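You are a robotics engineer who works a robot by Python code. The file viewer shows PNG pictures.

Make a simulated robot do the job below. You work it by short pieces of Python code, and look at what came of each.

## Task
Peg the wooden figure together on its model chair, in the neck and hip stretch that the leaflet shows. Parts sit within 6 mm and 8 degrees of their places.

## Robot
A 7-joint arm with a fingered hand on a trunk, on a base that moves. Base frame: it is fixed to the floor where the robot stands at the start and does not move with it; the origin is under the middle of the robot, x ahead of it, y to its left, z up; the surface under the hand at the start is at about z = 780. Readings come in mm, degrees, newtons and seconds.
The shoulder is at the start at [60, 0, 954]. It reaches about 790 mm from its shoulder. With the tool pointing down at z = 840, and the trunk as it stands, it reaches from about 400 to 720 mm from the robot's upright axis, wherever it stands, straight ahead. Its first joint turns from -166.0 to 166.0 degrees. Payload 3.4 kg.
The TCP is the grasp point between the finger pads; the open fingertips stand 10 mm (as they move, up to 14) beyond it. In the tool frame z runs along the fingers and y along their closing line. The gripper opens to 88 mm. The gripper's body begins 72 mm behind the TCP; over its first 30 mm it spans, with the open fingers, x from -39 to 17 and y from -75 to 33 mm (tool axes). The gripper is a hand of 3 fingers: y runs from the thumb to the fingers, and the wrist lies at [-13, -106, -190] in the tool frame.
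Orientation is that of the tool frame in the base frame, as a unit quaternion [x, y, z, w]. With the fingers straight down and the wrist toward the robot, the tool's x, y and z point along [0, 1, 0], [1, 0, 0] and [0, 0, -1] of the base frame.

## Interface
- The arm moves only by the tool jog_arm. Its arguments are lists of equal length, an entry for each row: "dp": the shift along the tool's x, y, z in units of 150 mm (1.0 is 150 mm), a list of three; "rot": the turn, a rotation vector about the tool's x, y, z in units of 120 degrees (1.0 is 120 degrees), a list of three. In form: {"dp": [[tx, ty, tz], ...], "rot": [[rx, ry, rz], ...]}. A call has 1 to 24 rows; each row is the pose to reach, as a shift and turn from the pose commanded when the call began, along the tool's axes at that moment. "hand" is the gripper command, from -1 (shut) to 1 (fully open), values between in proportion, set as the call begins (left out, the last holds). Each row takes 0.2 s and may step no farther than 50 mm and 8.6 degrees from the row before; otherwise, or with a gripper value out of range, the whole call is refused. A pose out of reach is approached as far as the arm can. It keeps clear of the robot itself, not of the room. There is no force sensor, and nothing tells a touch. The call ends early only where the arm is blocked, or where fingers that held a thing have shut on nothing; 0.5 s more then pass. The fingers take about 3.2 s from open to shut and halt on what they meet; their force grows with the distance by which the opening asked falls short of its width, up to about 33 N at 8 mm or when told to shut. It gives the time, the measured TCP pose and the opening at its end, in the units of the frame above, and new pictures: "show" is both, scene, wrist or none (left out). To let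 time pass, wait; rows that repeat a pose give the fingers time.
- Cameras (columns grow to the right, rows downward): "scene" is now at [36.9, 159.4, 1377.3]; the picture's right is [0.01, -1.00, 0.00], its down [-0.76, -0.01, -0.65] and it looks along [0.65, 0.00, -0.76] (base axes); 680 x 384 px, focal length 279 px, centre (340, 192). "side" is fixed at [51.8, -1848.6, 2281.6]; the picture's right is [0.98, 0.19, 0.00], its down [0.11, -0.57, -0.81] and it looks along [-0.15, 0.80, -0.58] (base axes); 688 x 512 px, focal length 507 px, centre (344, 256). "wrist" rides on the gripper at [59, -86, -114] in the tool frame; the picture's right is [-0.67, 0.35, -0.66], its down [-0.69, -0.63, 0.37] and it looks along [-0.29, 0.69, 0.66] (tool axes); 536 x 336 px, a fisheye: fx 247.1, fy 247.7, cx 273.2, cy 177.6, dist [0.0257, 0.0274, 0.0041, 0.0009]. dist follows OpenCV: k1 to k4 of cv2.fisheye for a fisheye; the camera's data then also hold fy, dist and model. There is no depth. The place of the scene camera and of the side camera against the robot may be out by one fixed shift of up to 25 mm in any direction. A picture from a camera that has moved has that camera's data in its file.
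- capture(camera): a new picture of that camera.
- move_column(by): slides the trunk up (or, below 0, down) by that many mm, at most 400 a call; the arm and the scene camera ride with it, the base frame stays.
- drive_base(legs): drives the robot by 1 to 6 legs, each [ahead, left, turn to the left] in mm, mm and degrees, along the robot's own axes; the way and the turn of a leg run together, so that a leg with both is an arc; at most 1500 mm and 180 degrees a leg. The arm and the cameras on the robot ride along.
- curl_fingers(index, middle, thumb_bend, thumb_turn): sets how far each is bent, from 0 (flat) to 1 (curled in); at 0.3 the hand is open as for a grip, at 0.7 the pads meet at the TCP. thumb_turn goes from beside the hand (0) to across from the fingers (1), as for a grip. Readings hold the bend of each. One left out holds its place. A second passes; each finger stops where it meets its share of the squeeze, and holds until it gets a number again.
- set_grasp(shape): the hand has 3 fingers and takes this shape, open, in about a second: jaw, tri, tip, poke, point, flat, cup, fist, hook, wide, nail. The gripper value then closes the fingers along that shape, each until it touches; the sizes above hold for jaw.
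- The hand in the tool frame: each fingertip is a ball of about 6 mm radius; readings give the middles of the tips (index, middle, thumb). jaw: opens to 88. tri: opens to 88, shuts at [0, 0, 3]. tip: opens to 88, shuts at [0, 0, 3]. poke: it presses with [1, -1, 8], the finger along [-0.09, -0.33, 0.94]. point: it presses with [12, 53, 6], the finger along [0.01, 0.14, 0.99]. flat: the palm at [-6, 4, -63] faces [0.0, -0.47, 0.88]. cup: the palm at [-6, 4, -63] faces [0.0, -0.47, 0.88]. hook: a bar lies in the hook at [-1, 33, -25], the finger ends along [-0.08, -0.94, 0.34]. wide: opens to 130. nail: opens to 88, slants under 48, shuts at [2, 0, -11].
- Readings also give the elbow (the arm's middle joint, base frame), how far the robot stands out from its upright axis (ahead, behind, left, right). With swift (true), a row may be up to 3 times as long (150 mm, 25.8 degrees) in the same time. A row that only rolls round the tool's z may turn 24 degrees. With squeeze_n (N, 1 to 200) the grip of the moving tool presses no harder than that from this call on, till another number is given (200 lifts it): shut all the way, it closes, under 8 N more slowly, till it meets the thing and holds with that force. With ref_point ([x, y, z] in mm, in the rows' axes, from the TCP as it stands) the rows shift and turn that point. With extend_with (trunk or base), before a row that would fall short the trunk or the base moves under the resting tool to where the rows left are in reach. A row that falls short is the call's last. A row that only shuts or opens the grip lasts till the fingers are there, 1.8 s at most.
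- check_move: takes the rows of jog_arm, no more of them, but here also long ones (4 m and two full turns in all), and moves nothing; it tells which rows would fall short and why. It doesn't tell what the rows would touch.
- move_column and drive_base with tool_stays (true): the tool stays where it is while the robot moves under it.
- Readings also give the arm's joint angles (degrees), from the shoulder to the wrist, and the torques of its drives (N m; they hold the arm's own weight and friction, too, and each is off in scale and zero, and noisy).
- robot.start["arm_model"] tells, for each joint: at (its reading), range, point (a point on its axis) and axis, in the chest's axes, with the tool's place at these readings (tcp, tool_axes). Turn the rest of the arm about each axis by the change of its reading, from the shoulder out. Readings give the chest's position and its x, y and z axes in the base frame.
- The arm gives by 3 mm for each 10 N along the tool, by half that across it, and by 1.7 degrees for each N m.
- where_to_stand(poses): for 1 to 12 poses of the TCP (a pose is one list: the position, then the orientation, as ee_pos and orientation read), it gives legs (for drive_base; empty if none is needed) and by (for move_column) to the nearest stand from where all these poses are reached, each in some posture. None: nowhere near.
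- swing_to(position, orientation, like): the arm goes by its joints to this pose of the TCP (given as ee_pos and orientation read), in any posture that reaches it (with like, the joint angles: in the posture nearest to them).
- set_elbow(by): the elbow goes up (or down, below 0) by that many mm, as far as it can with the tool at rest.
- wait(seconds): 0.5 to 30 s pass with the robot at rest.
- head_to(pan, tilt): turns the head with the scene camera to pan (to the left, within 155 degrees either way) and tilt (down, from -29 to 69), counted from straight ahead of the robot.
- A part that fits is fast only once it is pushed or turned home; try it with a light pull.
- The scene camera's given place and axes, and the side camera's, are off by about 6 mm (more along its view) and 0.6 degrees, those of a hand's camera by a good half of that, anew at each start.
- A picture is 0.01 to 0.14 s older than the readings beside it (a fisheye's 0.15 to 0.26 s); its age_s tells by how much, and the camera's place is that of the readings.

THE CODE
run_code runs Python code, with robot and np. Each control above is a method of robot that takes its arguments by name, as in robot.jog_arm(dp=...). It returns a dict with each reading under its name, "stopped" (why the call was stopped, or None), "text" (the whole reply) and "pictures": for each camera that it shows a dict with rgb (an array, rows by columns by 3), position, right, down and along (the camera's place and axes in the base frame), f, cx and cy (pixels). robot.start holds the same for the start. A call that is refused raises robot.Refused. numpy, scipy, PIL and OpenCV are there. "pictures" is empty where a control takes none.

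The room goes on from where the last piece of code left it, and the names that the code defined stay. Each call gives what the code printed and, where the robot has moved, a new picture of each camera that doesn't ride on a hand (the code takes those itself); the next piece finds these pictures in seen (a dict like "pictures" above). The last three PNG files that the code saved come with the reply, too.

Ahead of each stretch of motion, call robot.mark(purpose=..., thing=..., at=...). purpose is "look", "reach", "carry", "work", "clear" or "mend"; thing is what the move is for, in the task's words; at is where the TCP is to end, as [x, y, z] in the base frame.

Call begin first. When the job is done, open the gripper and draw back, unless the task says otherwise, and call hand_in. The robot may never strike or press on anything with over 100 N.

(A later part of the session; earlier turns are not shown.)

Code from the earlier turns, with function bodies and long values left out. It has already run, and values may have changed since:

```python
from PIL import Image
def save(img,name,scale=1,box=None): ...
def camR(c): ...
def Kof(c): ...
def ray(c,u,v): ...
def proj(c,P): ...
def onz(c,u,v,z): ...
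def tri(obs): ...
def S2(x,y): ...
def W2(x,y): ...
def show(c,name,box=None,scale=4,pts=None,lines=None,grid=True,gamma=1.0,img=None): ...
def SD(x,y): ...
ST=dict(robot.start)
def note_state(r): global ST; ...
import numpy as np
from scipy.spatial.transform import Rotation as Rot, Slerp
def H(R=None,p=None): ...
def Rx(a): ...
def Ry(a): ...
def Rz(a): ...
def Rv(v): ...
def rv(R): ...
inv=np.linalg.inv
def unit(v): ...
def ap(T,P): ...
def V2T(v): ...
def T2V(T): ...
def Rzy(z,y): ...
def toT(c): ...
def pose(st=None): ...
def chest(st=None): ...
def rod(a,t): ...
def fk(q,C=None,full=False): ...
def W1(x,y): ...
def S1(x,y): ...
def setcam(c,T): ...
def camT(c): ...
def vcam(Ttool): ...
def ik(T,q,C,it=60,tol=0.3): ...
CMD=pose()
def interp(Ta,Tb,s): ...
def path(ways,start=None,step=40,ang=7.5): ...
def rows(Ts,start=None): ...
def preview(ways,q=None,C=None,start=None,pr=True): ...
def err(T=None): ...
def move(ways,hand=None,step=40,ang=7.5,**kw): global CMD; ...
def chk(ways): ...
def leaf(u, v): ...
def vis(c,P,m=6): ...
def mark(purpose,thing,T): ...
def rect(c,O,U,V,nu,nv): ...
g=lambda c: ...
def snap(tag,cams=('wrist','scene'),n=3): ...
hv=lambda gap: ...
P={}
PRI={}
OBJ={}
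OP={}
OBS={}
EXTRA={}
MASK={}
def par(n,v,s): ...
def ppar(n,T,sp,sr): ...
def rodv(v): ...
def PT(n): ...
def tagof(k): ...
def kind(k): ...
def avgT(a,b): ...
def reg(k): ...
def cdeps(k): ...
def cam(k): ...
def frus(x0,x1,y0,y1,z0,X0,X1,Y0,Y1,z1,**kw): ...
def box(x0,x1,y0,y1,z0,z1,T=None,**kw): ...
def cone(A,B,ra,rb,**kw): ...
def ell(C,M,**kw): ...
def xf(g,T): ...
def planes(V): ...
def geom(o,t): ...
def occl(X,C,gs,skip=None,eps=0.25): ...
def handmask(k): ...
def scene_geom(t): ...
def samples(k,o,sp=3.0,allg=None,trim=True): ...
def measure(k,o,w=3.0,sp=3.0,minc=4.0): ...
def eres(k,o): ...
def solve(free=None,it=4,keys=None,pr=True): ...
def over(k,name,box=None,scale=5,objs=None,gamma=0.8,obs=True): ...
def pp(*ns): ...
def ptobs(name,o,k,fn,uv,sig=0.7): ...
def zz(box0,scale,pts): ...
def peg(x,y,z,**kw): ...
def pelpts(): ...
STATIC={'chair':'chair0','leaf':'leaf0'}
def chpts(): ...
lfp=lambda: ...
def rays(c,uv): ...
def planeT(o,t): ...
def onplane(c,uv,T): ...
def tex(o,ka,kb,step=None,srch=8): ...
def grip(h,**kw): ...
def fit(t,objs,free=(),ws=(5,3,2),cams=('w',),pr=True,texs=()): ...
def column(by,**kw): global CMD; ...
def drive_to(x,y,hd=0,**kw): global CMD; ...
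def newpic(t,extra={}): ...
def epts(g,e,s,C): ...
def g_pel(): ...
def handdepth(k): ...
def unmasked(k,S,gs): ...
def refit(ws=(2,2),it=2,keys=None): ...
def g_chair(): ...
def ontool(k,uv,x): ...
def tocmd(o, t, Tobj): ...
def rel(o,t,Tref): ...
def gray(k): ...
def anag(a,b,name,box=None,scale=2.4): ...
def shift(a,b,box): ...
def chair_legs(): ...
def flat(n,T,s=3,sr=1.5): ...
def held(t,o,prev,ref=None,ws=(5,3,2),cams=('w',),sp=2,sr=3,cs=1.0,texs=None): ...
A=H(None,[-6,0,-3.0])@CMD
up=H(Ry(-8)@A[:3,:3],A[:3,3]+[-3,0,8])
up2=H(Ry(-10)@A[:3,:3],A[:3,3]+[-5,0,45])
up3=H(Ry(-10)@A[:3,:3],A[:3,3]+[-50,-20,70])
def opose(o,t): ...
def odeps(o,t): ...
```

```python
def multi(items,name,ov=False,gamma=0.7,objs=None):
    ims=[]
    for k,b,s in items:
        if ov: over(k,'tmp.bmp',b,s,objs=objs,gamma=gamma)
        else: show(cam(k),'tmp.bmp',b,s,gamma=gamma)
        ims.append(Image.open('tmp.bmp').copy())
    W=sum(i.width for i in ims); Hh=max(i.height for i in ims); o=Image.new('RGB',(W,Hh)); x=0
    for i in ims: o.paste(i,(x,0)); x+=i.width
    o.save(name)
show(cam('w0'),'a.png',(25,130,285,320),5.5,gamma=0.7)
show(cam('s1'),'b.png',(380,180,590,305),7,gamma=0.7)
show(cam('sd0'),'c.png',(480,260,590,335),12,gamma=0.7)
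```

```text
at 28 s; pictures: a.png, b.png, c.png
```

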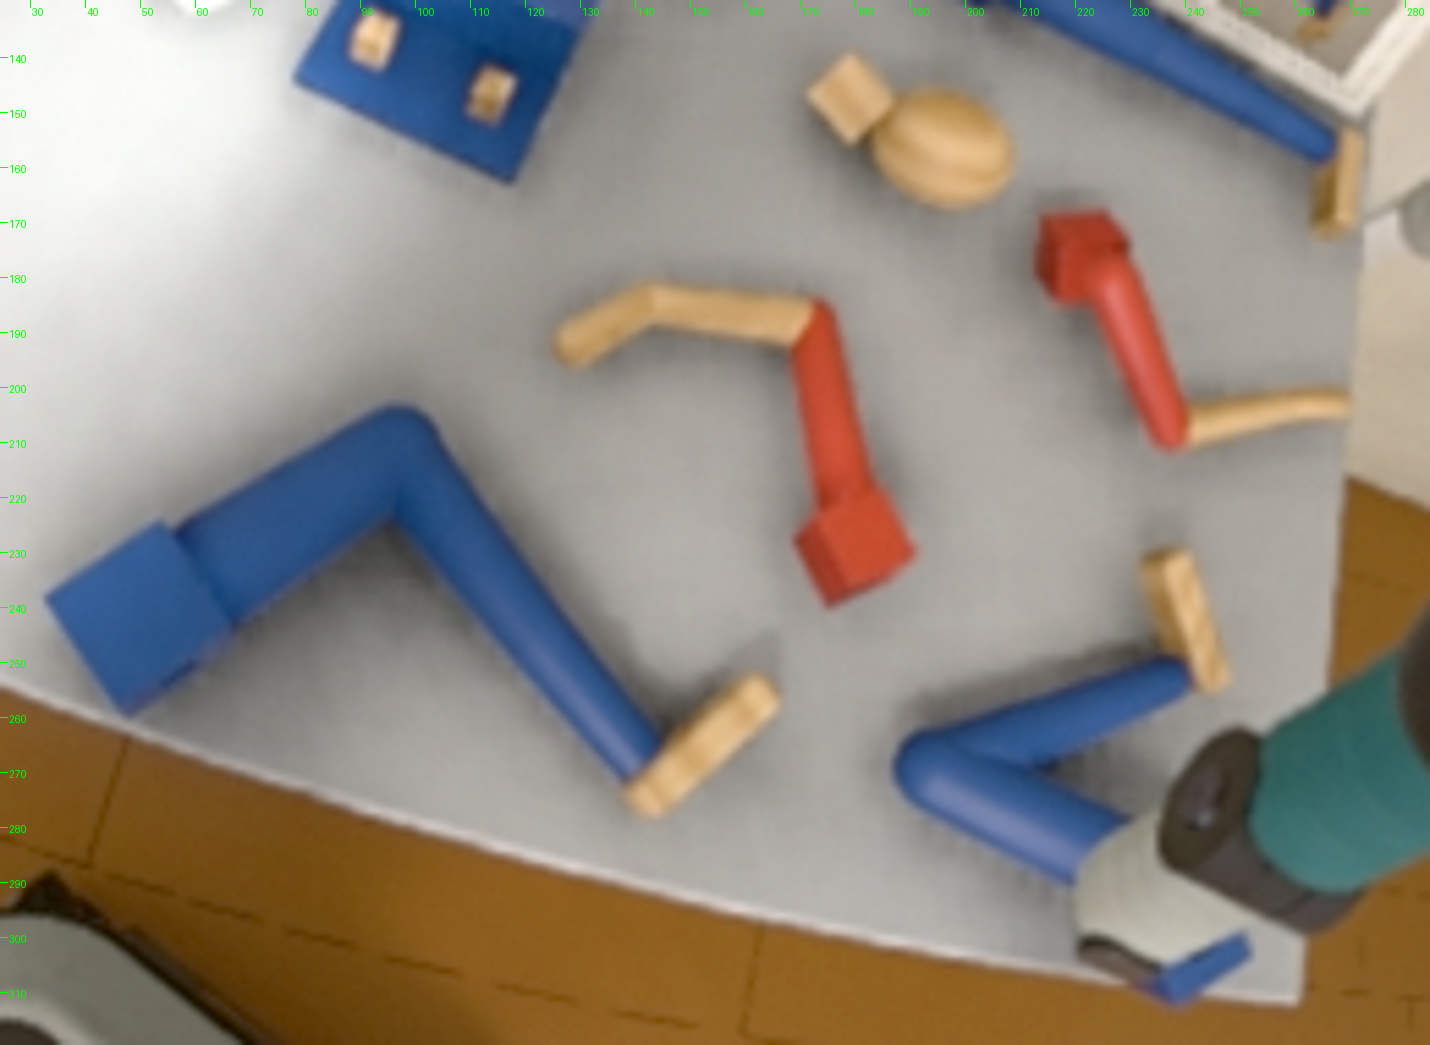

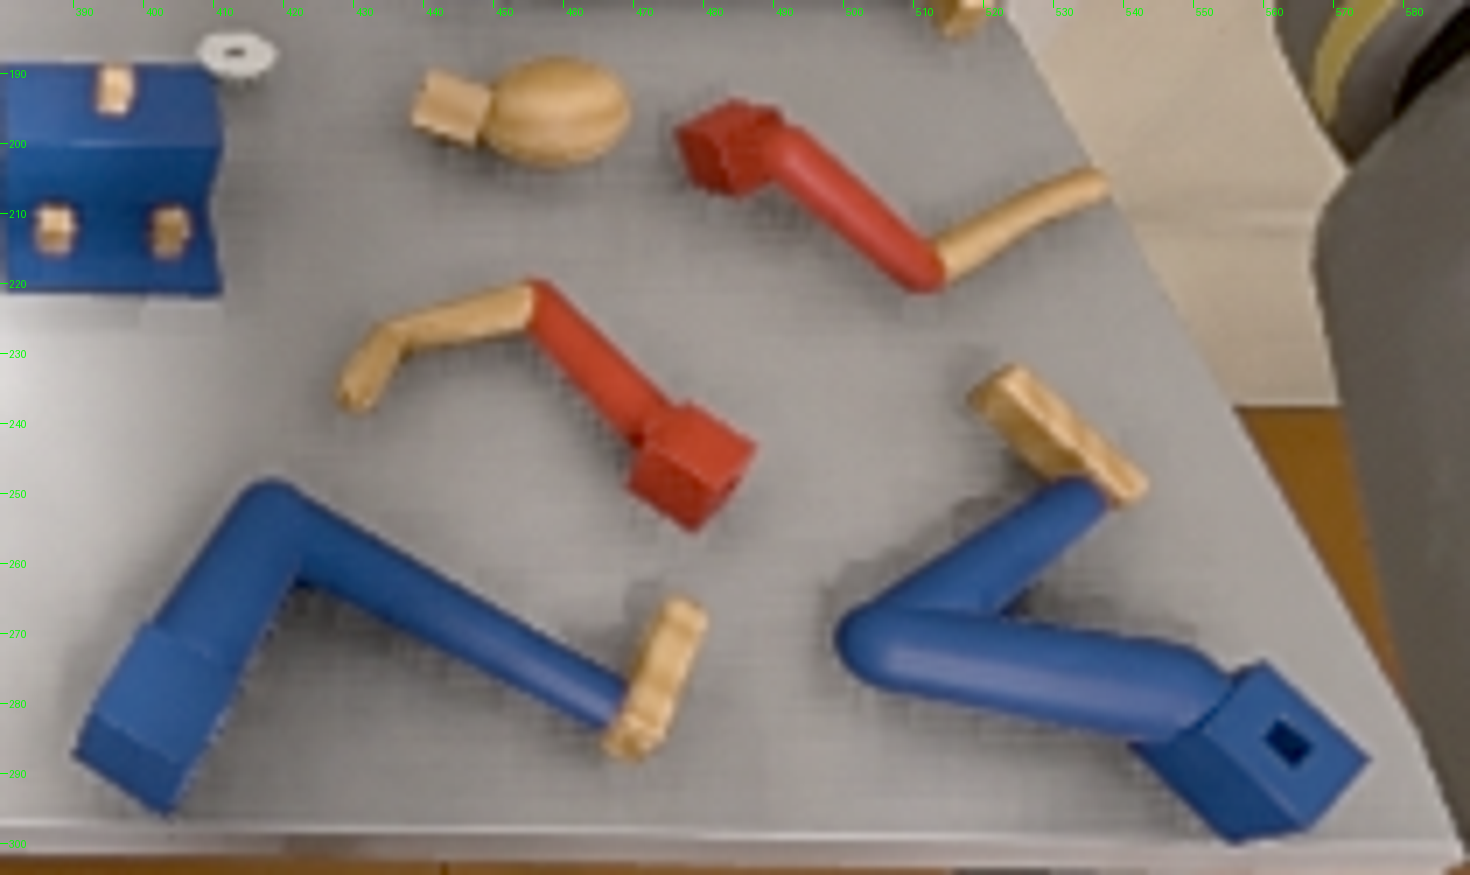

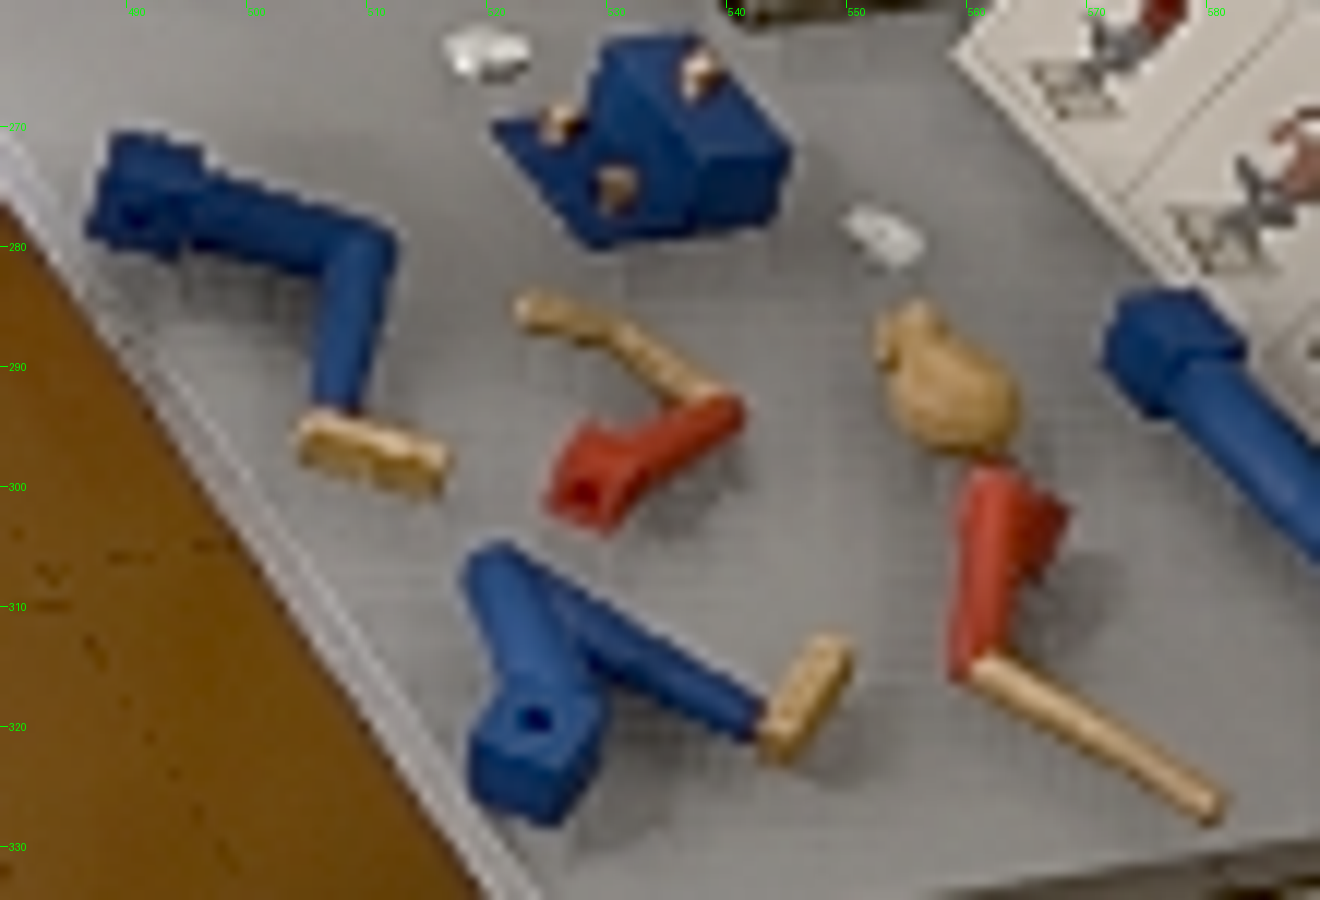

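```python
cA,cB,cC=cam('w0'),cam('s1'),cam('sd0')
A_=lambda x,y:(cA,*zz((25,130),5.5,(x,y))); B_=lambda x,y:(cB,*zz((380,180),7,(x,y))); C_=lambda x,y:(cC,*zz((480,260),12,(x,y)))
KP={}
for k,o in {'L knee':(A_(400,447),B_(274,517),C_(362,255)),'L ankle':(A_(652,775),B_(622,712),C_(335,412)),'L toe':(A_(765,690),B_(686,610),C_(443,478)),
'L b1':(A_(43,597),B_(88,712),C_(112,132)),'L b2':(A_(162,519),B_(148,622),C_(203,146)),'L b3':(A_(122,712),B_(182,768),C_(102,182)),
'X knee':(A_(928,768),B_(878,645),C_(495,572)),'X ankle':(A_(1190,675),B_(1092,490),C_(762,725)),'X toe':(A_(1165,560),B_(997,382),C_(836,648)),'X hole':(B_(1288,744),C_(535,718)),
'X c1':(B_(1262,660),C_(578,688)),'X c2':(B_(1372,759),C_(562,762)),'X c3':(B_(1306,828),C_(470,745)),'X c4':(B_(1197,730),C_(497,678)),'X c5':(B_(1233,845),C_(470,800)),'X hip':(B_(1180,690),C_(545,690)),
'U elbow':(A_(815,322),B_(540,302),C_(722,412)),'U wrist':(A_(650,303),B_(390,338),C_(610,330)),'U hand':(A_(572,348),B_(356,395),C_(530,310)),'U hole':(A_(872,580),B_(728,490),C_(585,495)),'U sh':(A_(848,500),B_(660,425),C_(625,455)),
'D elbow':(A_(1172,430),B_(925,270),C_(970,665)),'D hand':(A_(1342,404),B_(1095,184),C_(1212,805)),'D sh':(A_(1112,275),B_(788,150),C_(990,490)),'D blk':(A_(1080,255),B_(730,147),C_(1020,525)),
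'H':(A_(943,148),B_(555,112),C_(953,397))}.items():
    KP[k],e=tri(o); print(k,KP[k],np.abs(e).max())
```

```text
L knee [477.37 -83.07 796.48] 0.4
L ankle [ 410.32 -175.71  804.31] 1.2
L toe [ 443.85 -207.77  794.56] 0.5
L b1 [404.24  -9.84 814.43] 0.2
L b2 [431.56 -31.27 818.28] 0.5
L b3 [386.35 -36.48 813.12] 1.4
X knee [ 432.09 -263.21  797.7 ] 0.3
X ankle [ 485.19 -356.74  796.83] 0.4
X toe [ 522.25 -336.11  806.31] 0.4
X hole [ 390.71 -356.63  819.67] 0.2
X c1 [ 409.58 -353.63  828.52] 1.1
X c2 [ 387.18 -379.11  819.78] 0.7
X c3 [ 369.05 -355.59  810.87] 0.1
X c4 [ 393.03 -332.4   817.57] 1.2
X c5 [ 375.21 -354.76  782.15] 0.3
X hip [ 408.43 -337.79  812.93] 0.6
U elbow [ 565.29 -196.06  792.91] 0.5
U wrist [ 551.18 -140.53  790.66] 0.3
U hand [ 527.4  -122.41  790.86] 0.2
U hole [ 485.47 -233.47  799.18] 0.4
U sh [ 508.78 -218.8   801.3 ] 0.3
D elbow [ 578.3  -340.99  791.71] 0.2
D hand [ 619.53 -423.7   790.52] 0.3
D sh [ 610.37 -288.75  823.68] 0.7
D blk [ 630.44 -285.58  799.42] 0.4
H [ 643.32 -220.51  805.23] 0.1
at 28 s; pictures: none, as the robot has not moved
```

```python
def Rzx(z,x):
    z=unit(z); x=np.asarray(x,float); x=unit(x-z*(x@z)); return np.stack([x,np.cross(z,x),z],1)
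def kabsch(A,B):
    A=np.array(A,float);B=np.array(B,float); R=Rot.align_vectors(B-B.mean(0),A-A.mean(0))[0].as_matrix(); return H(R,B.mean(0)-R@A.mean(0))
TL=H(Rzx([0.60,0.80,0],[-0.80,0.60,0]),[398,-47,799])
nX=unit(np.cross(KP['X c1']-KP['X c3'],KP['X c4']-KP['X c2']))
TX=H(Rzx(-nX,KP['X c2']+KP['X c3']-KP['X c1']-KP['X c4']),KP['X hole'])
TU=H(Rzx([0.85,0.53,0],[0,0,-1]),[486,-232,795])
TD=kabsch([[0,0,12],[0,21,17],[-32,38,-42],[-118,20,-72]],[KP['D blk'],KP['D sh'],KP['D elbow'],KP['D hand']])
for T,p in ((TL,'L'),(TX,'X'),(TU,'U'),(TD,'D')):
    for k in KP:
        if k[0]==p: print(k,ap(inv(T),KP[k]).round(1),end='; ')
    print()
par('hole',[5.6],[1])
def hole(): a=P['hole'][0]; return box(-a,a,-a,a,0,5,ghost=True,edges=[0,1,2,3],sp=0.7)
sph=lambda c,r,**k: ell(c,np.eye(3)*r,**k)
par('lblk',[17,17,32],[2,2,2]); par('lrad',[15,12,11,8.5],2); par('foot',[24,10,5.5],2)
def foot(v): 
    a,b,c=P['foot']; return box(-a,a,-b,b,-c,c,T=H(rodv(v[3:]),v[:3]),sig=2,rad=1.0)
def blk(n,**k): a,b,h=P[n]; return box(-a,a,-b,b,0,h,sp=0.7,**k)
par('Lg',np.r_[16,ap(inv(TL),KP['L knee'])[[0,2]],ap(inv(TL),KP['L ankle'])[[0,2]],-115,-105,0],[3,8,8,8,8,8,8,3])
def g_L():
    hz,kx,kz,ax,az,fx,fz,ky=P['Lg']; r=P['lrad']; K=[kx,ky,kz]
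    return [blk('lblk'),hole(),cone([-17,0,hz],K,r[0],r[1]),sph(K,r[1],sig=2),cone(K,[ax,ky,az],r[2],r[3]),foot(np.array([fx,ky,fz,0,0,0]))]
OBJ['legL']=(g_L,['lblk','lrad','foot','Lg','hole'])
kX=lambda k:ap(inv(TX),KP[k]); sh=unit(kX('X ankle')-kX('X knee')); fd=unit(kX('X toe')-kX('X ankle')-5*sh)
par('Xg',np.r_[[-27,0,16],kX('X knee'),kX('X ankle')],6); par('Xf',np.r_[kX('X ankle')+5*sh+16*fd,rv(Rzx(-sh,-fd))],[8,8,8,15,15,15]); par('xrad',[15,12,11,8.5],2)
def g_X():
    h,K,A=P['Xg'].reshape(3,3); r=P['xrad']
    return [blk('lblk'),hole(),cone(h,K,r[0],r[1]),sph(K,r[1],sig=2),cone(K,A,r[2],r[3]),foot(P['Xf']),cone([-17,h[1],h[2]],h,r[0],r[0],nofit=True),sph(h,r[0],nofit=True)]
OBJ['legX']=(g_X,['lblk','xrad','foot','Xg','Xf','hole'])
par('ablk',[12,12,25],2); par('arad',[9,7.5,7,6,6],1.5)
kU=lambda k:ap(inv(TU),KP[k])
par('Ug',np.r_[0,kU('U elbow'),kU('U wrist'),kU('U hand')],6)
def g_U():
    E,W,Hn=P['Ug'][1:].reshape(3,3); r=P['arad']
    return [blk('ablk'),hole(),cone([0,P['Ug'][0],25],E,r[0],r[1]),sph(E,r[1],sig=3),cone(E,W,r[2],r[3]),cone(W,Hn,r[4],r[4],sig=2),sph(Hn,r[4],sig=3)]
OBJ['armU']=(g_U,['ablk','arad','Ug','hole'])
kD=lambda k:ap(inv(TD),KP[k])
par('Dg',np.r_[kD('D sh'),kD('D elbow'),kD('D elbow')*.33+kD('D hand')*.67,kD('D hand')],12)
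def g_D():
    S,E,W,Hn=P['Dg'].reshape(4,3); r=P['arad']
    return [blk('ablk'),hole(),cone(S,E,r[0],r[1]),sph(E,r[1],sig=3),cone(E,W,r[2],r[3]),cone(W,Hn,r[4],r[4],sig=2),sph(Hn,r[4],sig=3),sph(S,r[0],sig=2),cone([S[0],10,S[2]],S,r[0],r[0],nofit=True)]
OBJ['armD']=(g_D,['ablk','arad','Dg','hole'])
ppar('legL0',TL,5,5);ppar('legX0',TX,5,8);ppar('armU0',TU,5,8);ppar('armD0',TD,8,15)
LOOSE={'legL':'legL0','legX':'legX0','armU':'armU0','armD':'armD0'}
for t in ('0','1','2','3','4','6','15'):
    for o,n in LOOSE.items(): OP[(o,t)]=n
def fitobj(o,ks,ws=(3,2,2),extra=()):
    for w in ws:
        for k in ks: measure(k,o,w=w if kind(k)=='w' else w*0.8)
        solve(list(dict.fromkeys([OP[(o,tagof(k))] for k in ks]))+OBJ[o][1]+list(extra),it=3,pr=False)
    print(o,{k:(len(OBS[(k,o)]),round(float(np.median(np.abs(eres(k,o)))),2)) for k in ks if (k,o) in OBS}); pp(OP[(o,tagof(ks[0]))],*OBJ[o][1])
fitobj('legL',['w0','s0','s1','sd0','s3']); fitobj('legX',['w0','s0','s1','sd0','s6','s15']); fitobj('armU',['w0','w1','s0','s1','sd0'])
over('w0','a.png',(25,130,285,320),5.5); over('s1','b.png',(380,180,590,305),7)
multi([('w1',(205,255,285,336),8),('w2',(190,280,270,336),8)],'c.png',True)
```

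```text
L knee [-85.1  -2.5  18.8]; L ankle [-87.1   5.3 -95.6]; L toe [-133.1   -4.4 -101.1]; L b1 [17.3 15.4 33.5]; L b2 [-17.4  19.3  32.7]; L b3 [15.6 14.1  1.4]; 
X knee [-88.8  47.5  27.9]; X ankle [-58.3 -50.9  58.7]; X toe [-99.9 -62.8  63.1]; X hole [-0.  0.  0.]; X c1 [-16.8 -12.7  -0.8]; X c2 [ 18.2 -13.6   0.6]; X c3 [15.8 17.2 -0.8]; X c4 [-18.2  16.3   0.6]; X c5 [17.5 23.9 27.8]; X hip [-23.7   4.5  11.5]; 
U elbow [  2.1 -11.5  86.3]; U wrist [  4.3  43.1 103.7]; U hand [ 4.1 71.1 93.1]; U hole [-4.2 -1.  -1.2]; U sh [-6.3 -0.8 26.3]; 
D elbow [-28.2  41.1 -45.2]; D hand [-115.1   18.3  -67.1]; D sh [-5.  25.  17.9]; D blk [-1.7 -5.4  9.5]; 
legL {'w0': (139, 0.22), 's0': (110, 0.24), 's1': (136, 0.15), 'sd0': (44, 0.24), 's3': (135, 0.12)}
legL0 [398.93 -46.26 799.24  35.57 105.43 109.17] +- [0.32 0.22 0.62 0.65 1.   0.49]
lblk [17.75 16.7  32.8 ] +- [0.16 0.63 0.24]
lrad [15.59 13.63 12.23  9.03] +- [0.24 0.24 0.19 0.28]
foot [23.66  9.4   4.58] +- [1.88 1.56 0.47]
Lg [  16.91  -84.32   14.79  -87.26  -95.69 -116.36 -106.18   -0.22] +- [0.34 0.49 0.79 1.04 7.94 2.51 1.1  1.31]
hole [5.6] +- [1.]
legX {'w0': (79, 0.37), 's0': (111, 0.32), 's1': (107, 0.26), 'sd0': (47, 0.32), 's6': (175, 0.24), 's15': (175, 0.3)}
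legX0 [ 391.16 -356.06  818.76  -54.52  156.61   -4.96] +- [0.16 0.46 0.53 0.55 0.56 0.67]
lblk [17.76 16.5  32.83] +- [0.1  0.12 0.13]
xrad [11.68 13.97 13.35  7.91] +- [0.29 0.29 0.27 0.37]
foot [23.92 10.34  5.38] +- [0.59 1.05 0.34]
Xg [-27.45   1.23  15.16 -81.57  48.9   34.72 -66.67 -53.23  50.03] +- [4.35 3.84 2.3  0.7  1.18 1.49 1.26 5.81 1.58]
Xf [-82.28 -60.3   47.28 -85.91   1.05  11.22] +- [1.34 1.52 2.03 4.92 2.16 9.14]
hole [5.21] +- [0.27]
armU {'w0': (81, 0.19), 'w1': (42, 0.24), 's0': (66, 0.22), 's1': (86, 0.18), 'sd0': (27, 0.46)}
armU0 [ 484.32 -232.33  799.3   -30.     92.82   26.36] +- [0.44 0.6  0.87 1.41 1.73 1.38]
ablk [13.09 12.8  24.79] +- [0.57 0.28 0.65]
arad [10.13  8.7   7.32  5.26  6.03] +- [0.29 0.25 0.31 0.28 0.35]
Ug [ -3.73  -0.74 -17.61  88.07  -2.86  36.02 108.39  -1.    62.14 100.65] +- [0.53 2.47 1.92 0.66 2.73 2.59 1.27 3.31 2.42 1.82]
hole [5.21] +- [0.27]
at 28 s; pictures: a.png, b.png, c.png
```

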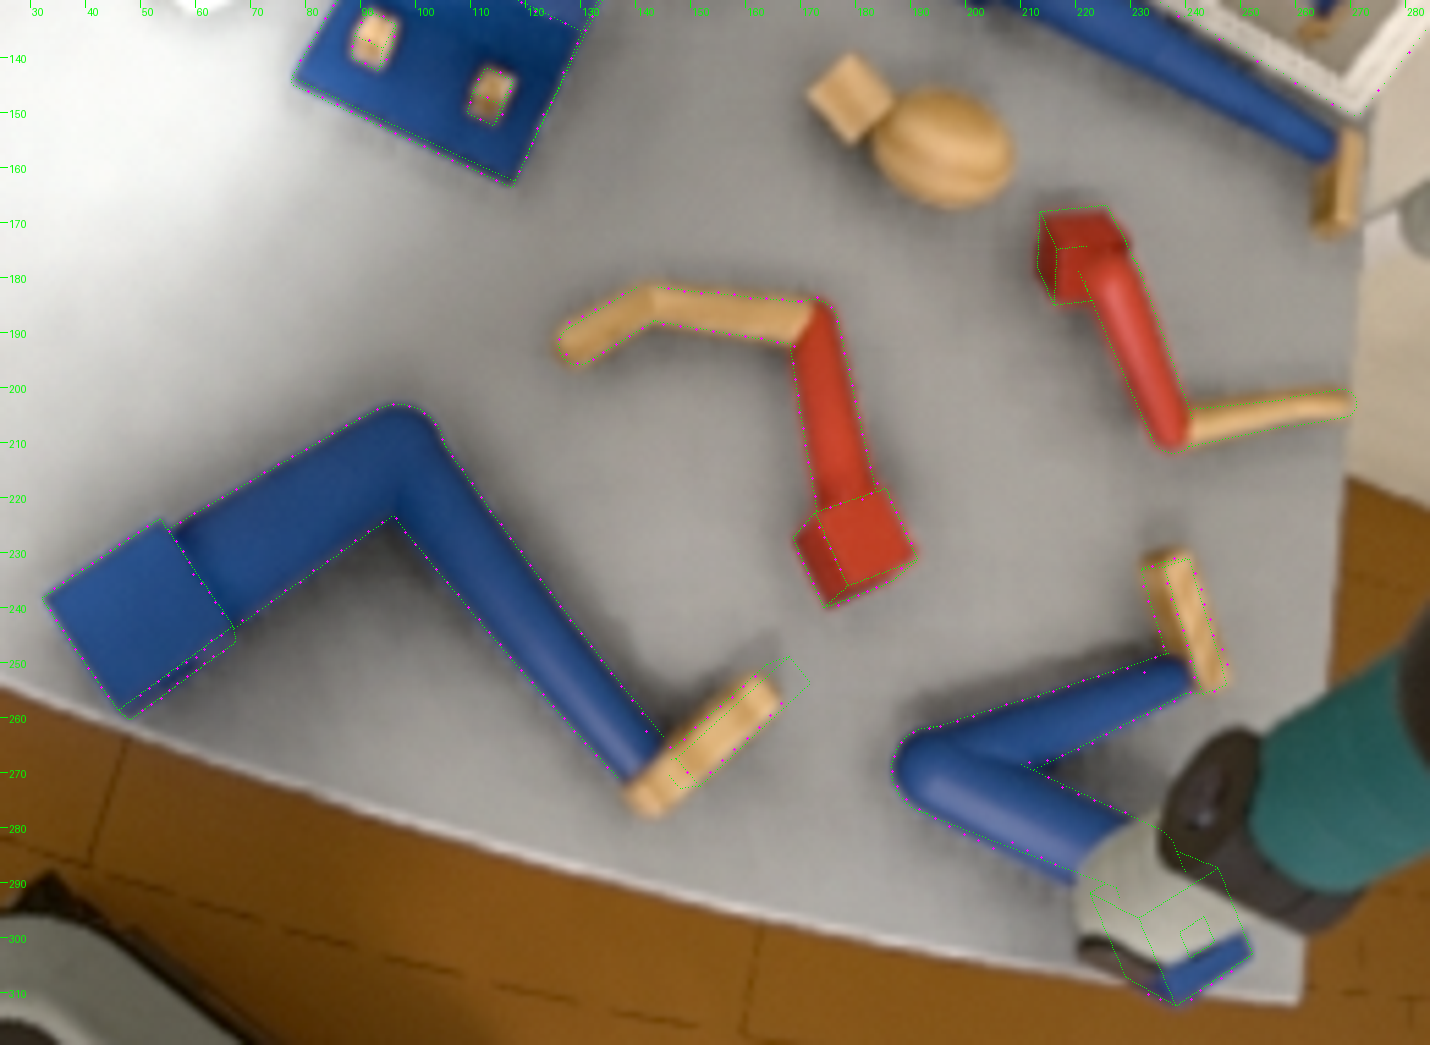

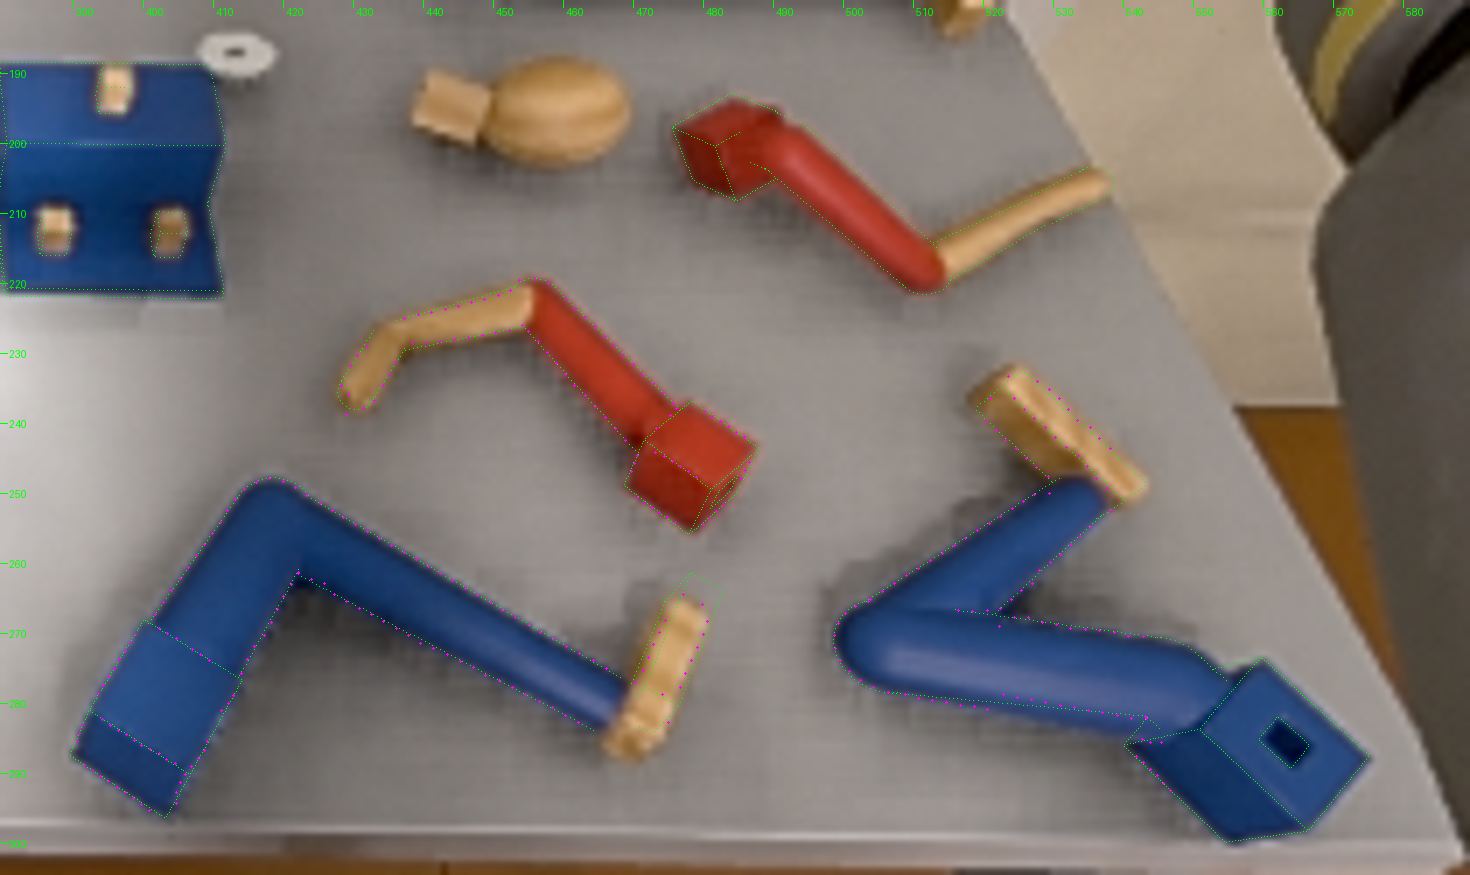

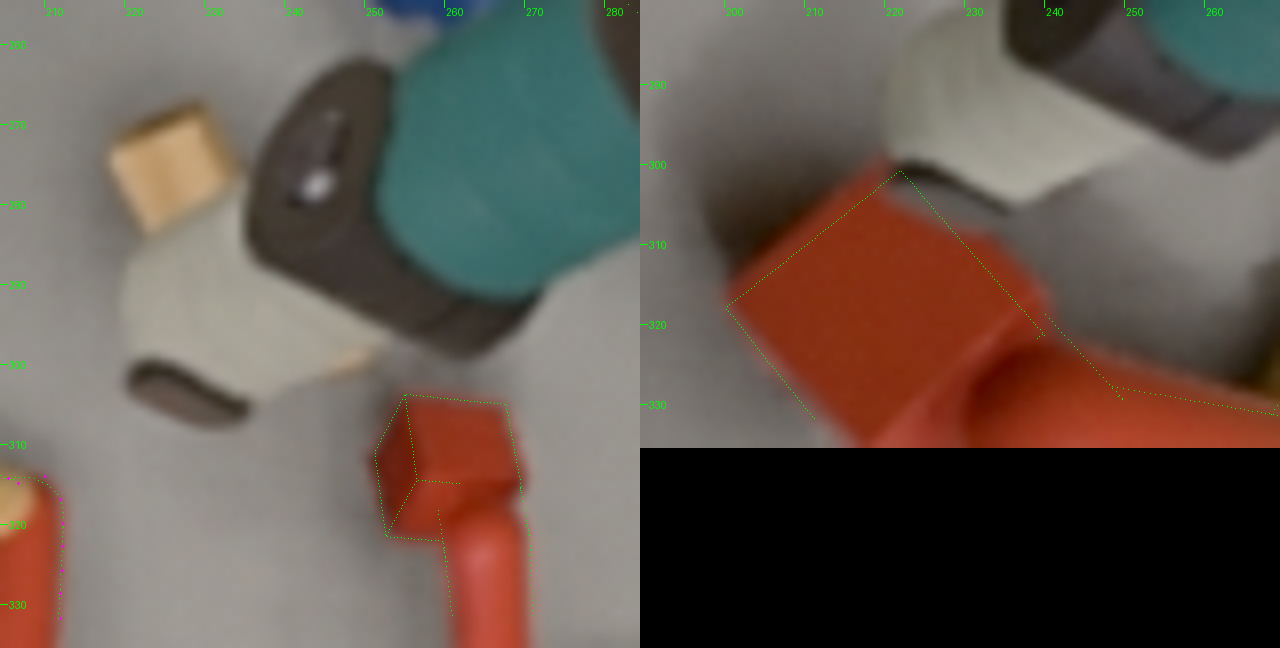

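```python
P['Lg'][5]=-103; PRI['Lg'][0][5]=-103
par('xrad',[15.5,13.6,12.2,9],0.4); P['Xg'][:3]=[-29,3,16.5]
fitobj('legL',['w0','s0','s1','sd0','s3']); fitobj('legX',['w0','s0','s1','sd0','s6','s15'])
fitobj('armD',['w0','w1','w2','s0','s1','sd0'],ws=(3,3,2,2))
par('hblk',[11,11,22],2); par('Hg',[0,-7,42,18,18,23,20],[1.5,6,6,3,3,3,10])
def g_H():
    v=P['Hg']; return [blk('hblk'),hole(),ell(v[:3],Rx(v[6])@np.diag(v[3:6]))]
OBJ['head']=(g_H,['hblk','Hg','hole']); LOOSE['head']='head0'
ppar('head0',H(Rzx([-0.3,-1,0.2],[0.5,0,-0.8]),[652,-180,796]),20,40)
for t in ('0','1','2','3','4','6','15'): OP[('head',t)]='head0'
def hp():
    a,b,h=P['hblk']; return np.array([[a,b,0],[a,-b,0],[-a,-b,0],[-a,b,0],[-a,-b,h],[-a,b,h],P['Hg'][:3]])
ptobs('i1','head','w4',hp,zz((335,260),10,[(143,250),(322,143),(423,200),(220,320),(495,400),(308,515),(520,520)]))
ptobs('i2','head','w0',lambda:hp()[2:],zz((25,130),5.5,[(853,50),(806,97),(897,102),(850,146),(943,148)]))
ptobs('i3','head','s1',lambda:hp()[2:],zz((380,180),7,[(430,70),(411,128),(494,87),(476,147),(555,112)]))
solve(['head0','hblk','Hg'],it=10); pp('head0','hblk','Hg')
for n in('i1','i2','i3'): EXTRA.pop(n)
MASK['w4']=[]
fitobj('head',['w0','w2','w3','w4','s0','s1','sd0'],ws=(2,2,2))
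print(PT('head0'),PT('armD0'),PT('legX0'),PT('armU0'),PT('legL0'),sep='\n')
multi([('w4',(335,260,425,336),6),('w3',(270,270,345,336),6),('w2',(85,290,195,336),5)],'a.png',True)
multi([('w0',(200,155,280,220),7),('w1',(235,285,285,336),8),('w2',(190,270,315,336),4)],'b.png',True)
multi([('s1',(268,200,345,258),7),('s0',(208,195,282,258),7),('sd0',(476,222,514,260),9)],'c.png')
```

```text
legL {'w0': (143, 0.22), 's0': (113, 0.27), 's1': (136, 0.16), 'sd0': (44, 0.19), 's3': (134, 0.11)}
legL0 [398.77 -46.19 799.39  36.19 105.39 108.93] +- [0.24 0.18 0.44 0.46 0.53 0.48]
lblk [17.76 16.49 32.82] +- [0.09 0.12 0.21]
lrad [15.59 13.65 12.23  9.02] +- [0.24 0.24 0.19 0.28]
foot [24.08 10.62  5.86] +- [0.48 0.37 0.2 ]
Lg [  17.05  -84.45   15.37  -88.    -95.78 -104.55 -103.9    -0.08] +- [0.33 0.39 0.78 1.03 7.94 1.24 0.92 0.96]
hole [5.21] +- [0.27]
legX {'w0': (77, 0.29), 's0': (111, 0.31), 's1': (100, 0.19), 'sd0': (46, 0.3), 's6': (169, 0.19), 's15': (169, 0.24)}
legX0 [ 391.21 -356.11  818.69  -53.44  156.88   -4.74] +- [0.16 0.45 0.51 0.57 0.59 0.71]
lblk [17.8  16.46 32.83] +- [0.1  0.12 0.13]
xrad [15.35 13.58 12.73  8.51] +- [0.21 0.23 0.23 0.26]
foot [24.12 10.18  5.99] +- [0.51 0.82 0.24]
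Xg [-23.4    2.53  17.83 -81.36  50.04  34.61 -67.63 -48.85  49.66] +- [4.34 3.58 2.12 0.76 1.21 1.52 1.19 5.12 1.6 ]
Xf [-82.84 -59.89  48.18 -87.46   1.29   9.35] +- [1.4  1.55 2.03 3.44 2.23 8.56]
hole [5.21] +- [0.27]
armD {'w0': (59, 0.23), 'w1': (29, 0.21), 'w2': (64, 0.42), 's0': (51, 0.25), 's1': (67, 0.17), 'sd0': (38, 0.47)}
armD0 [ 620.43 -290.37  792.62   15.8    48.61  100.58] +- [0.44 0.35 0.58 1.08 1.19 0.96]
ablk [13.56 12.78 24.92] +- [0.16 0.13 0.28]
arad [10.14  8.72  7.59  5.01  4.89] +- [0.21 0.19 0.29 0.27 0.22]
Dg [  -3.75   21.68   15.23  -31.     34.09  -46.51  -60.79   30.5   -48.56 -120.27   14.99  -55.78] +- [1.3  1.06 2.9  1.34 1.87 1.47 4.76 2.3  1.83 3.5  2.92 2.72]
hole [5.21] +- [0.27]
{'i1': (14, 0.27), 'i2': (10, 0.47), 'i3': (10, 0.42)}
head0 [ 657.73 -175.13  797.16   93.68   16.34  -57.84] +- [0.9  1.37 1.09 2.53 1.43 1.91]
hblk [ 10.7  -10.67  23.63] +- [0.99 0.25 0.68]
Hg [ 0.41 11.06 46.19 18.   18.   23.   20.  ] +- [ 1.26  1.11  1.32  3.    3.    3.   10.  ]
head {'w0': (34, 0.91), 'w2': (59, 0.66), 'w3': (47, 0.5), 'w4': (74, 0.46), 's0': (30, 0.46), 's1': (38, 0.32), 'sd0': (17, 0.8)}
head0 [ 657.81 -175.07  796.98   92.92   17.27  -57.79] +- [0.17 0.17 0.19 0.74 0.66 0.65]
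hblk [ 11.25 -10.5   23.21] +- [0.25 0.11 0.24]
Hg [-1.38 11.5  47.25 17.4  19.33 23.56  3.15] +- [0.66 0.42 0.27 0.6  0.21 0.2  1.53]
hole [5.25] +- [0.21]
[[   0.6     0.66   -0.45  657.81]
 [  -0.31   -0.32   -0.89 -175.07]
 [  -0.74    0.67    0.01  796.98]
 [   0.      0.      0.      1.  ]]
[[  -0.36   -0.74    0.57  620.43]
 [   0.91   -0.13    0.4  -290.37]
 [  -0.22    0.66    0.72  792.62]
 [   0.      0.      0.      1.  ]]
[[  -0.76   -0.59    0.25  391.21]
 [  -0.61    0.79    0.03 -356.11]
 [  -0.21   -0.13   -0.97  818.69]
 [   0.      0.      0.      1.  ]]
[[  -0.09   -0.58    0.81  484.32]
 [  -0.07    0.81    0.58 -232.33]
 [  -0.99   -0.01   -0.11  799.3 ]
 [   0.      0.      0.      1.  ]]
[[ -0.81   0.01   0.59 398.77]
 [  0.59  -0.04   0.81 -46.19]
 [  0.03   1.     0.02 799.39]
 [  0.     0.     0.     1.  ]]
at 28 s; pictures: a.png, b.png, c.png
```

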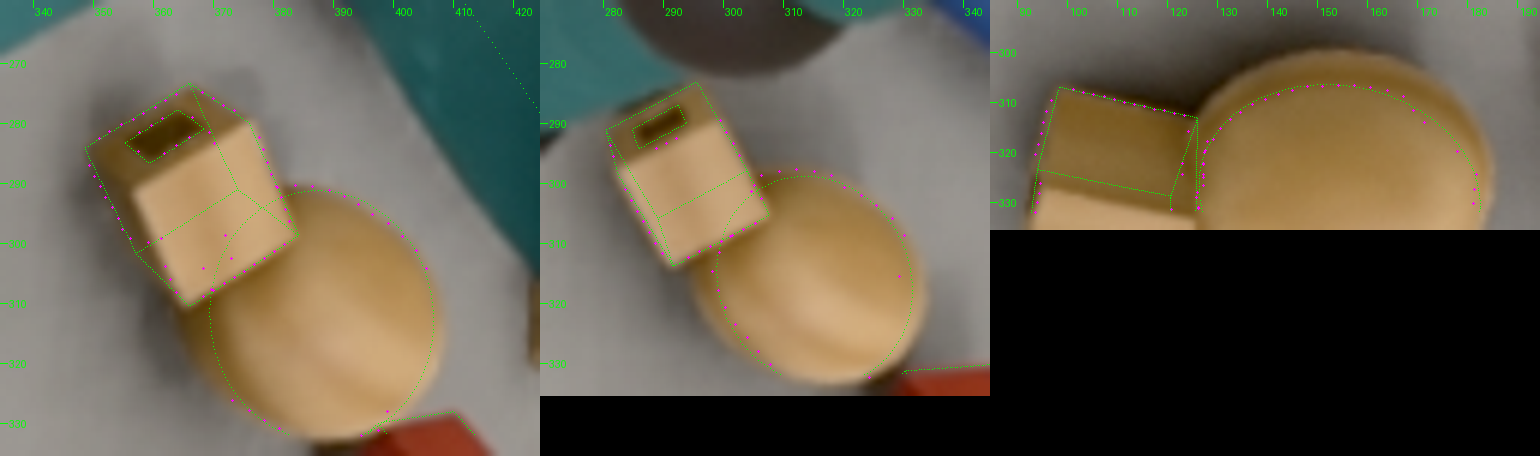

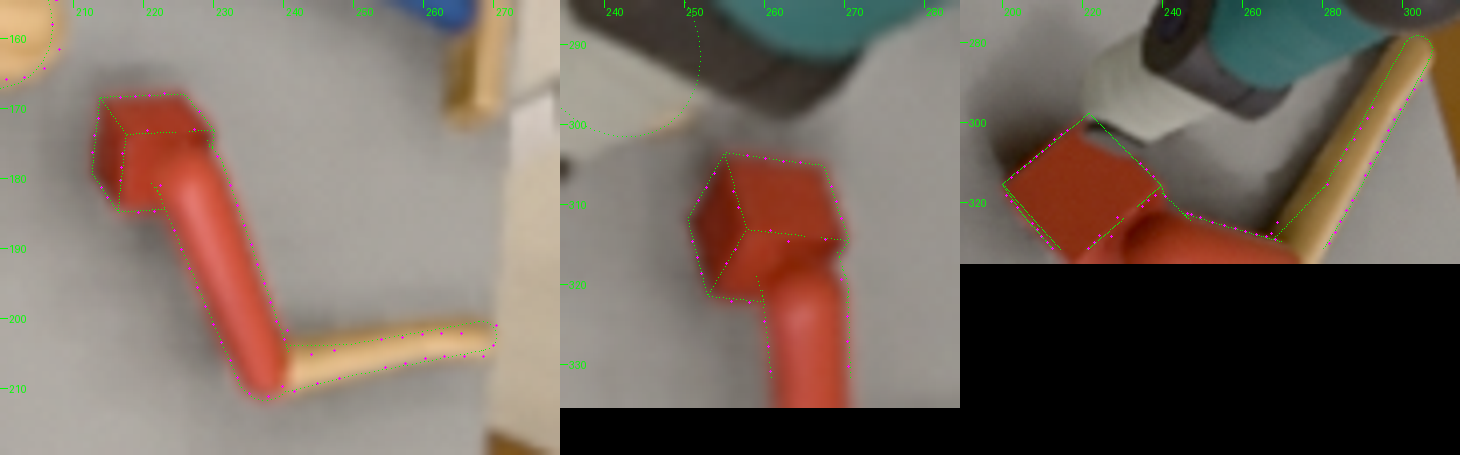

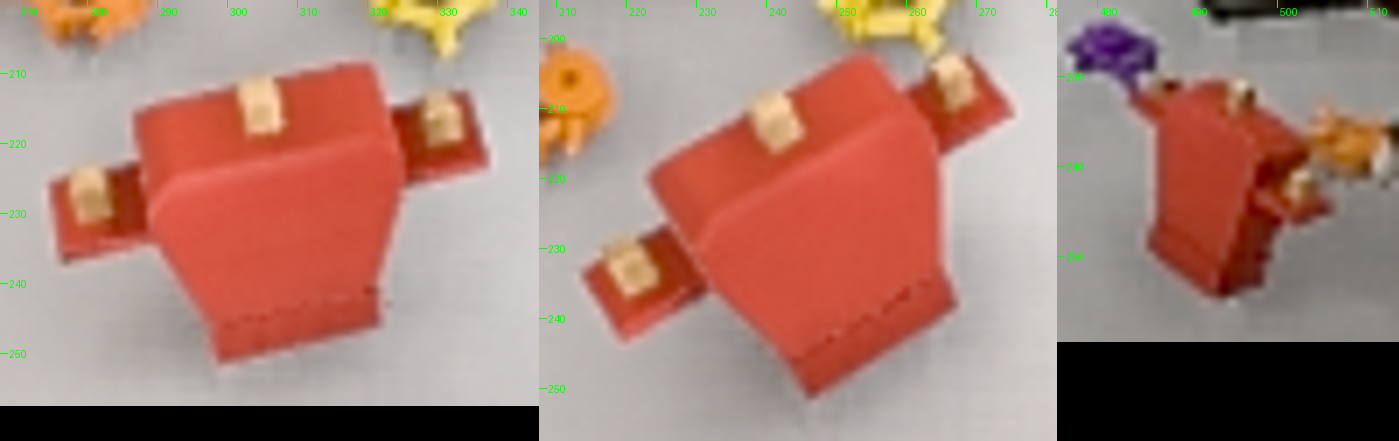

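```python
ppar('head0',PT('head0')@H(Rz(180)),5,10); par('hblk',[10.6,10.6,23.3],1); par('Hg',[0,-11.3,47,20,20,24,25],[1.0,4,4,3,3,3,10])
fitobj('head',['w0','w2','w3','w4','s0','s1','sd0'],ws=(2.5,2,1.5))
par('tor',[15,28,20, 17,41,86, 16,36,98, 14,68,72,4,55],[3,4,4,3,4,8,3,4,8,3,4,8,1,4]); par('toff',[0,0,0],1.5)
def g_T():
    a,b,h,a2,b2,h2,a3,b3,h3,lx,ly,lz,lt,py=P['tor']; o=P['toff']
    return [box(-a,a,-b,b,0,h,edges=[0,1,2,3,8,9,10,11],sp=0.7),hole(),frus(-a,a,-b,b,h,o[0]-a2,o[0]+a2,-b2,b2,h2,edges=[8,9,10,11],sig=2),frus(o[0]-a2,o[0]+a2,-b2,b2,h2,o[0]-a3,o[0]+a3,-b3,b3,h3,edges=[5,7],sig=2,trim=5),
     box(o[1]-lx,o[1]+lx,34,ly,lz-lt,lz,edges=[1,2,3,5,6,7]),box(o[1]-lx,o[1]+lx,-ly,-34,lz-lt,lz,edges=[0,1,3,4,5,7]),peg(o[1],py,lz),peg(o[1],-py,lz),peg(o[2],0,h3)]
OBJ['torso']=(g_T,['tor','toff','peg','hole']); LOOSE['torso']='torso0'
ppar('torso0',H(Rz(-12),[520,175,781.7]),[20,20,0.7],[.05,.05,10])
for t in ('0','1','2','3','4','6','15'): OP[('torso',t)]='torso0'
def tp():
    a,b,h,a2,b2,h2,a3,b3,h3,lx,ly,lz,lt,py=P['tor']
    return np.array([[-a,b,0],[-a,-b,0],[lx,ly,lz],[-lx,ly,lz-lt],[lx,-ly,lz],[-lx,-ly,lz-lt],[0,py,lz+15],[0,-py,lz+15],[0,0,h3+15],[a3,b3,h3],[a3,-b3,h3]])
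ptobs('i1','torso','s1',tp,zz((268,200),7,[(219,366),(380,324),(48,183),(63,265),(470,89),(490,167),(89,185),(442,109),(259,94),(135,108),(372,62)]))
ptobs('i2','torso','s0',tp,zz((208,195),7,np.array([(811,399),(957,305),(581,273),(626,344),(968,51),(1016,116),(628,257),(950,71),(773,109),(650,170),(868,50)])-[539,0]))
ptobs('i3','torso','sd0',lambda:tp()[[0,1,6,7,8]],zz((476,222),9,np.array([(1146,247),(1220,298),(1163,84),(1300,178),(1242,88)])-[1057,0]))
ptobs('i4','torso','w1',lambda:tp()[[4,7]],zz((0,0),3,[(148,586),(101,591)]))
solve(['torso0','tor'],it=6)
for n in('i1','i2','i3','i4'): EXTRA.pop(n)
fitobj('torso',['w1','s0','s1','s3','s6','sd0'],ws=(2.5,2,1.5))
multi([('w4',(335,260,425,336),6),('w3',(270,270,345,336),6),('w2',(85,290,195,336),5)],'a.png',True)
multi([('s1',(268,200,345,258),7),('w1',(0,145,60,225),7),('sd0',(476,222,514,260),10)],'c.png',True)
```

```text
head {'w0': (36, 0.45), 'w2': (55, 0.25), 'w3': (50, 0.21), 'w4': (93, 0.25), 's0': (27, 0.33), 's1': (35, 0.26), 'sd0': (15, 0.82)}
head0 [ 658.11 -175.11  796.96   18.03  -99.95   79.72] +- [0.11 0.15 0.16 0.52 0.54 0.54]
hblk [10.67 10.87 23.74] +- [0.13 0.08 0.18]
Hg [ -0.13 -11.56  46.42  21.27  20.24  26.62  26.08] +- [0.41 0.39 0.25 0.37 0.12 0.22 1.24]
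hole [5.23] +- [0.19]
{'i1': (22, 0.35), 'i2': (22, 0.16), 'i3': (10, 0.29), 'i4': (4, 0.36)}
torso {'w1': (54, 0.32), 's0': (104, 0.19), 's1': (99, 0.15), 's3': (97, 0.15), 's6': (93, 0.12), 'sd0': (25, 0.2)}
torso0 [516.37 171.53 781.65  -0.01   0.01  14.81] +- [0.71 0.24 0.43 0.05 0.05 0.17]
tor [ 18.15  28.64  24.03  18.55  40.23  87.44  14.38  36.   104.89  13.59  67.47  80.27   5.35  55.3 ] +- [0.75 0.28 3.17 1.81 1.6  7.54 0.21 4.   0.83 0.2  0.22 0.68 0.68 0.34]
toff [ 1.8  -0.24  0.5 ] +- [0.78 0.76 0.86]
peg [ 4.89 14.54] +- [0.01 0.05]
hole [5.23] +- [0.19]
at 28 s; pictures: a.png, c.png
```

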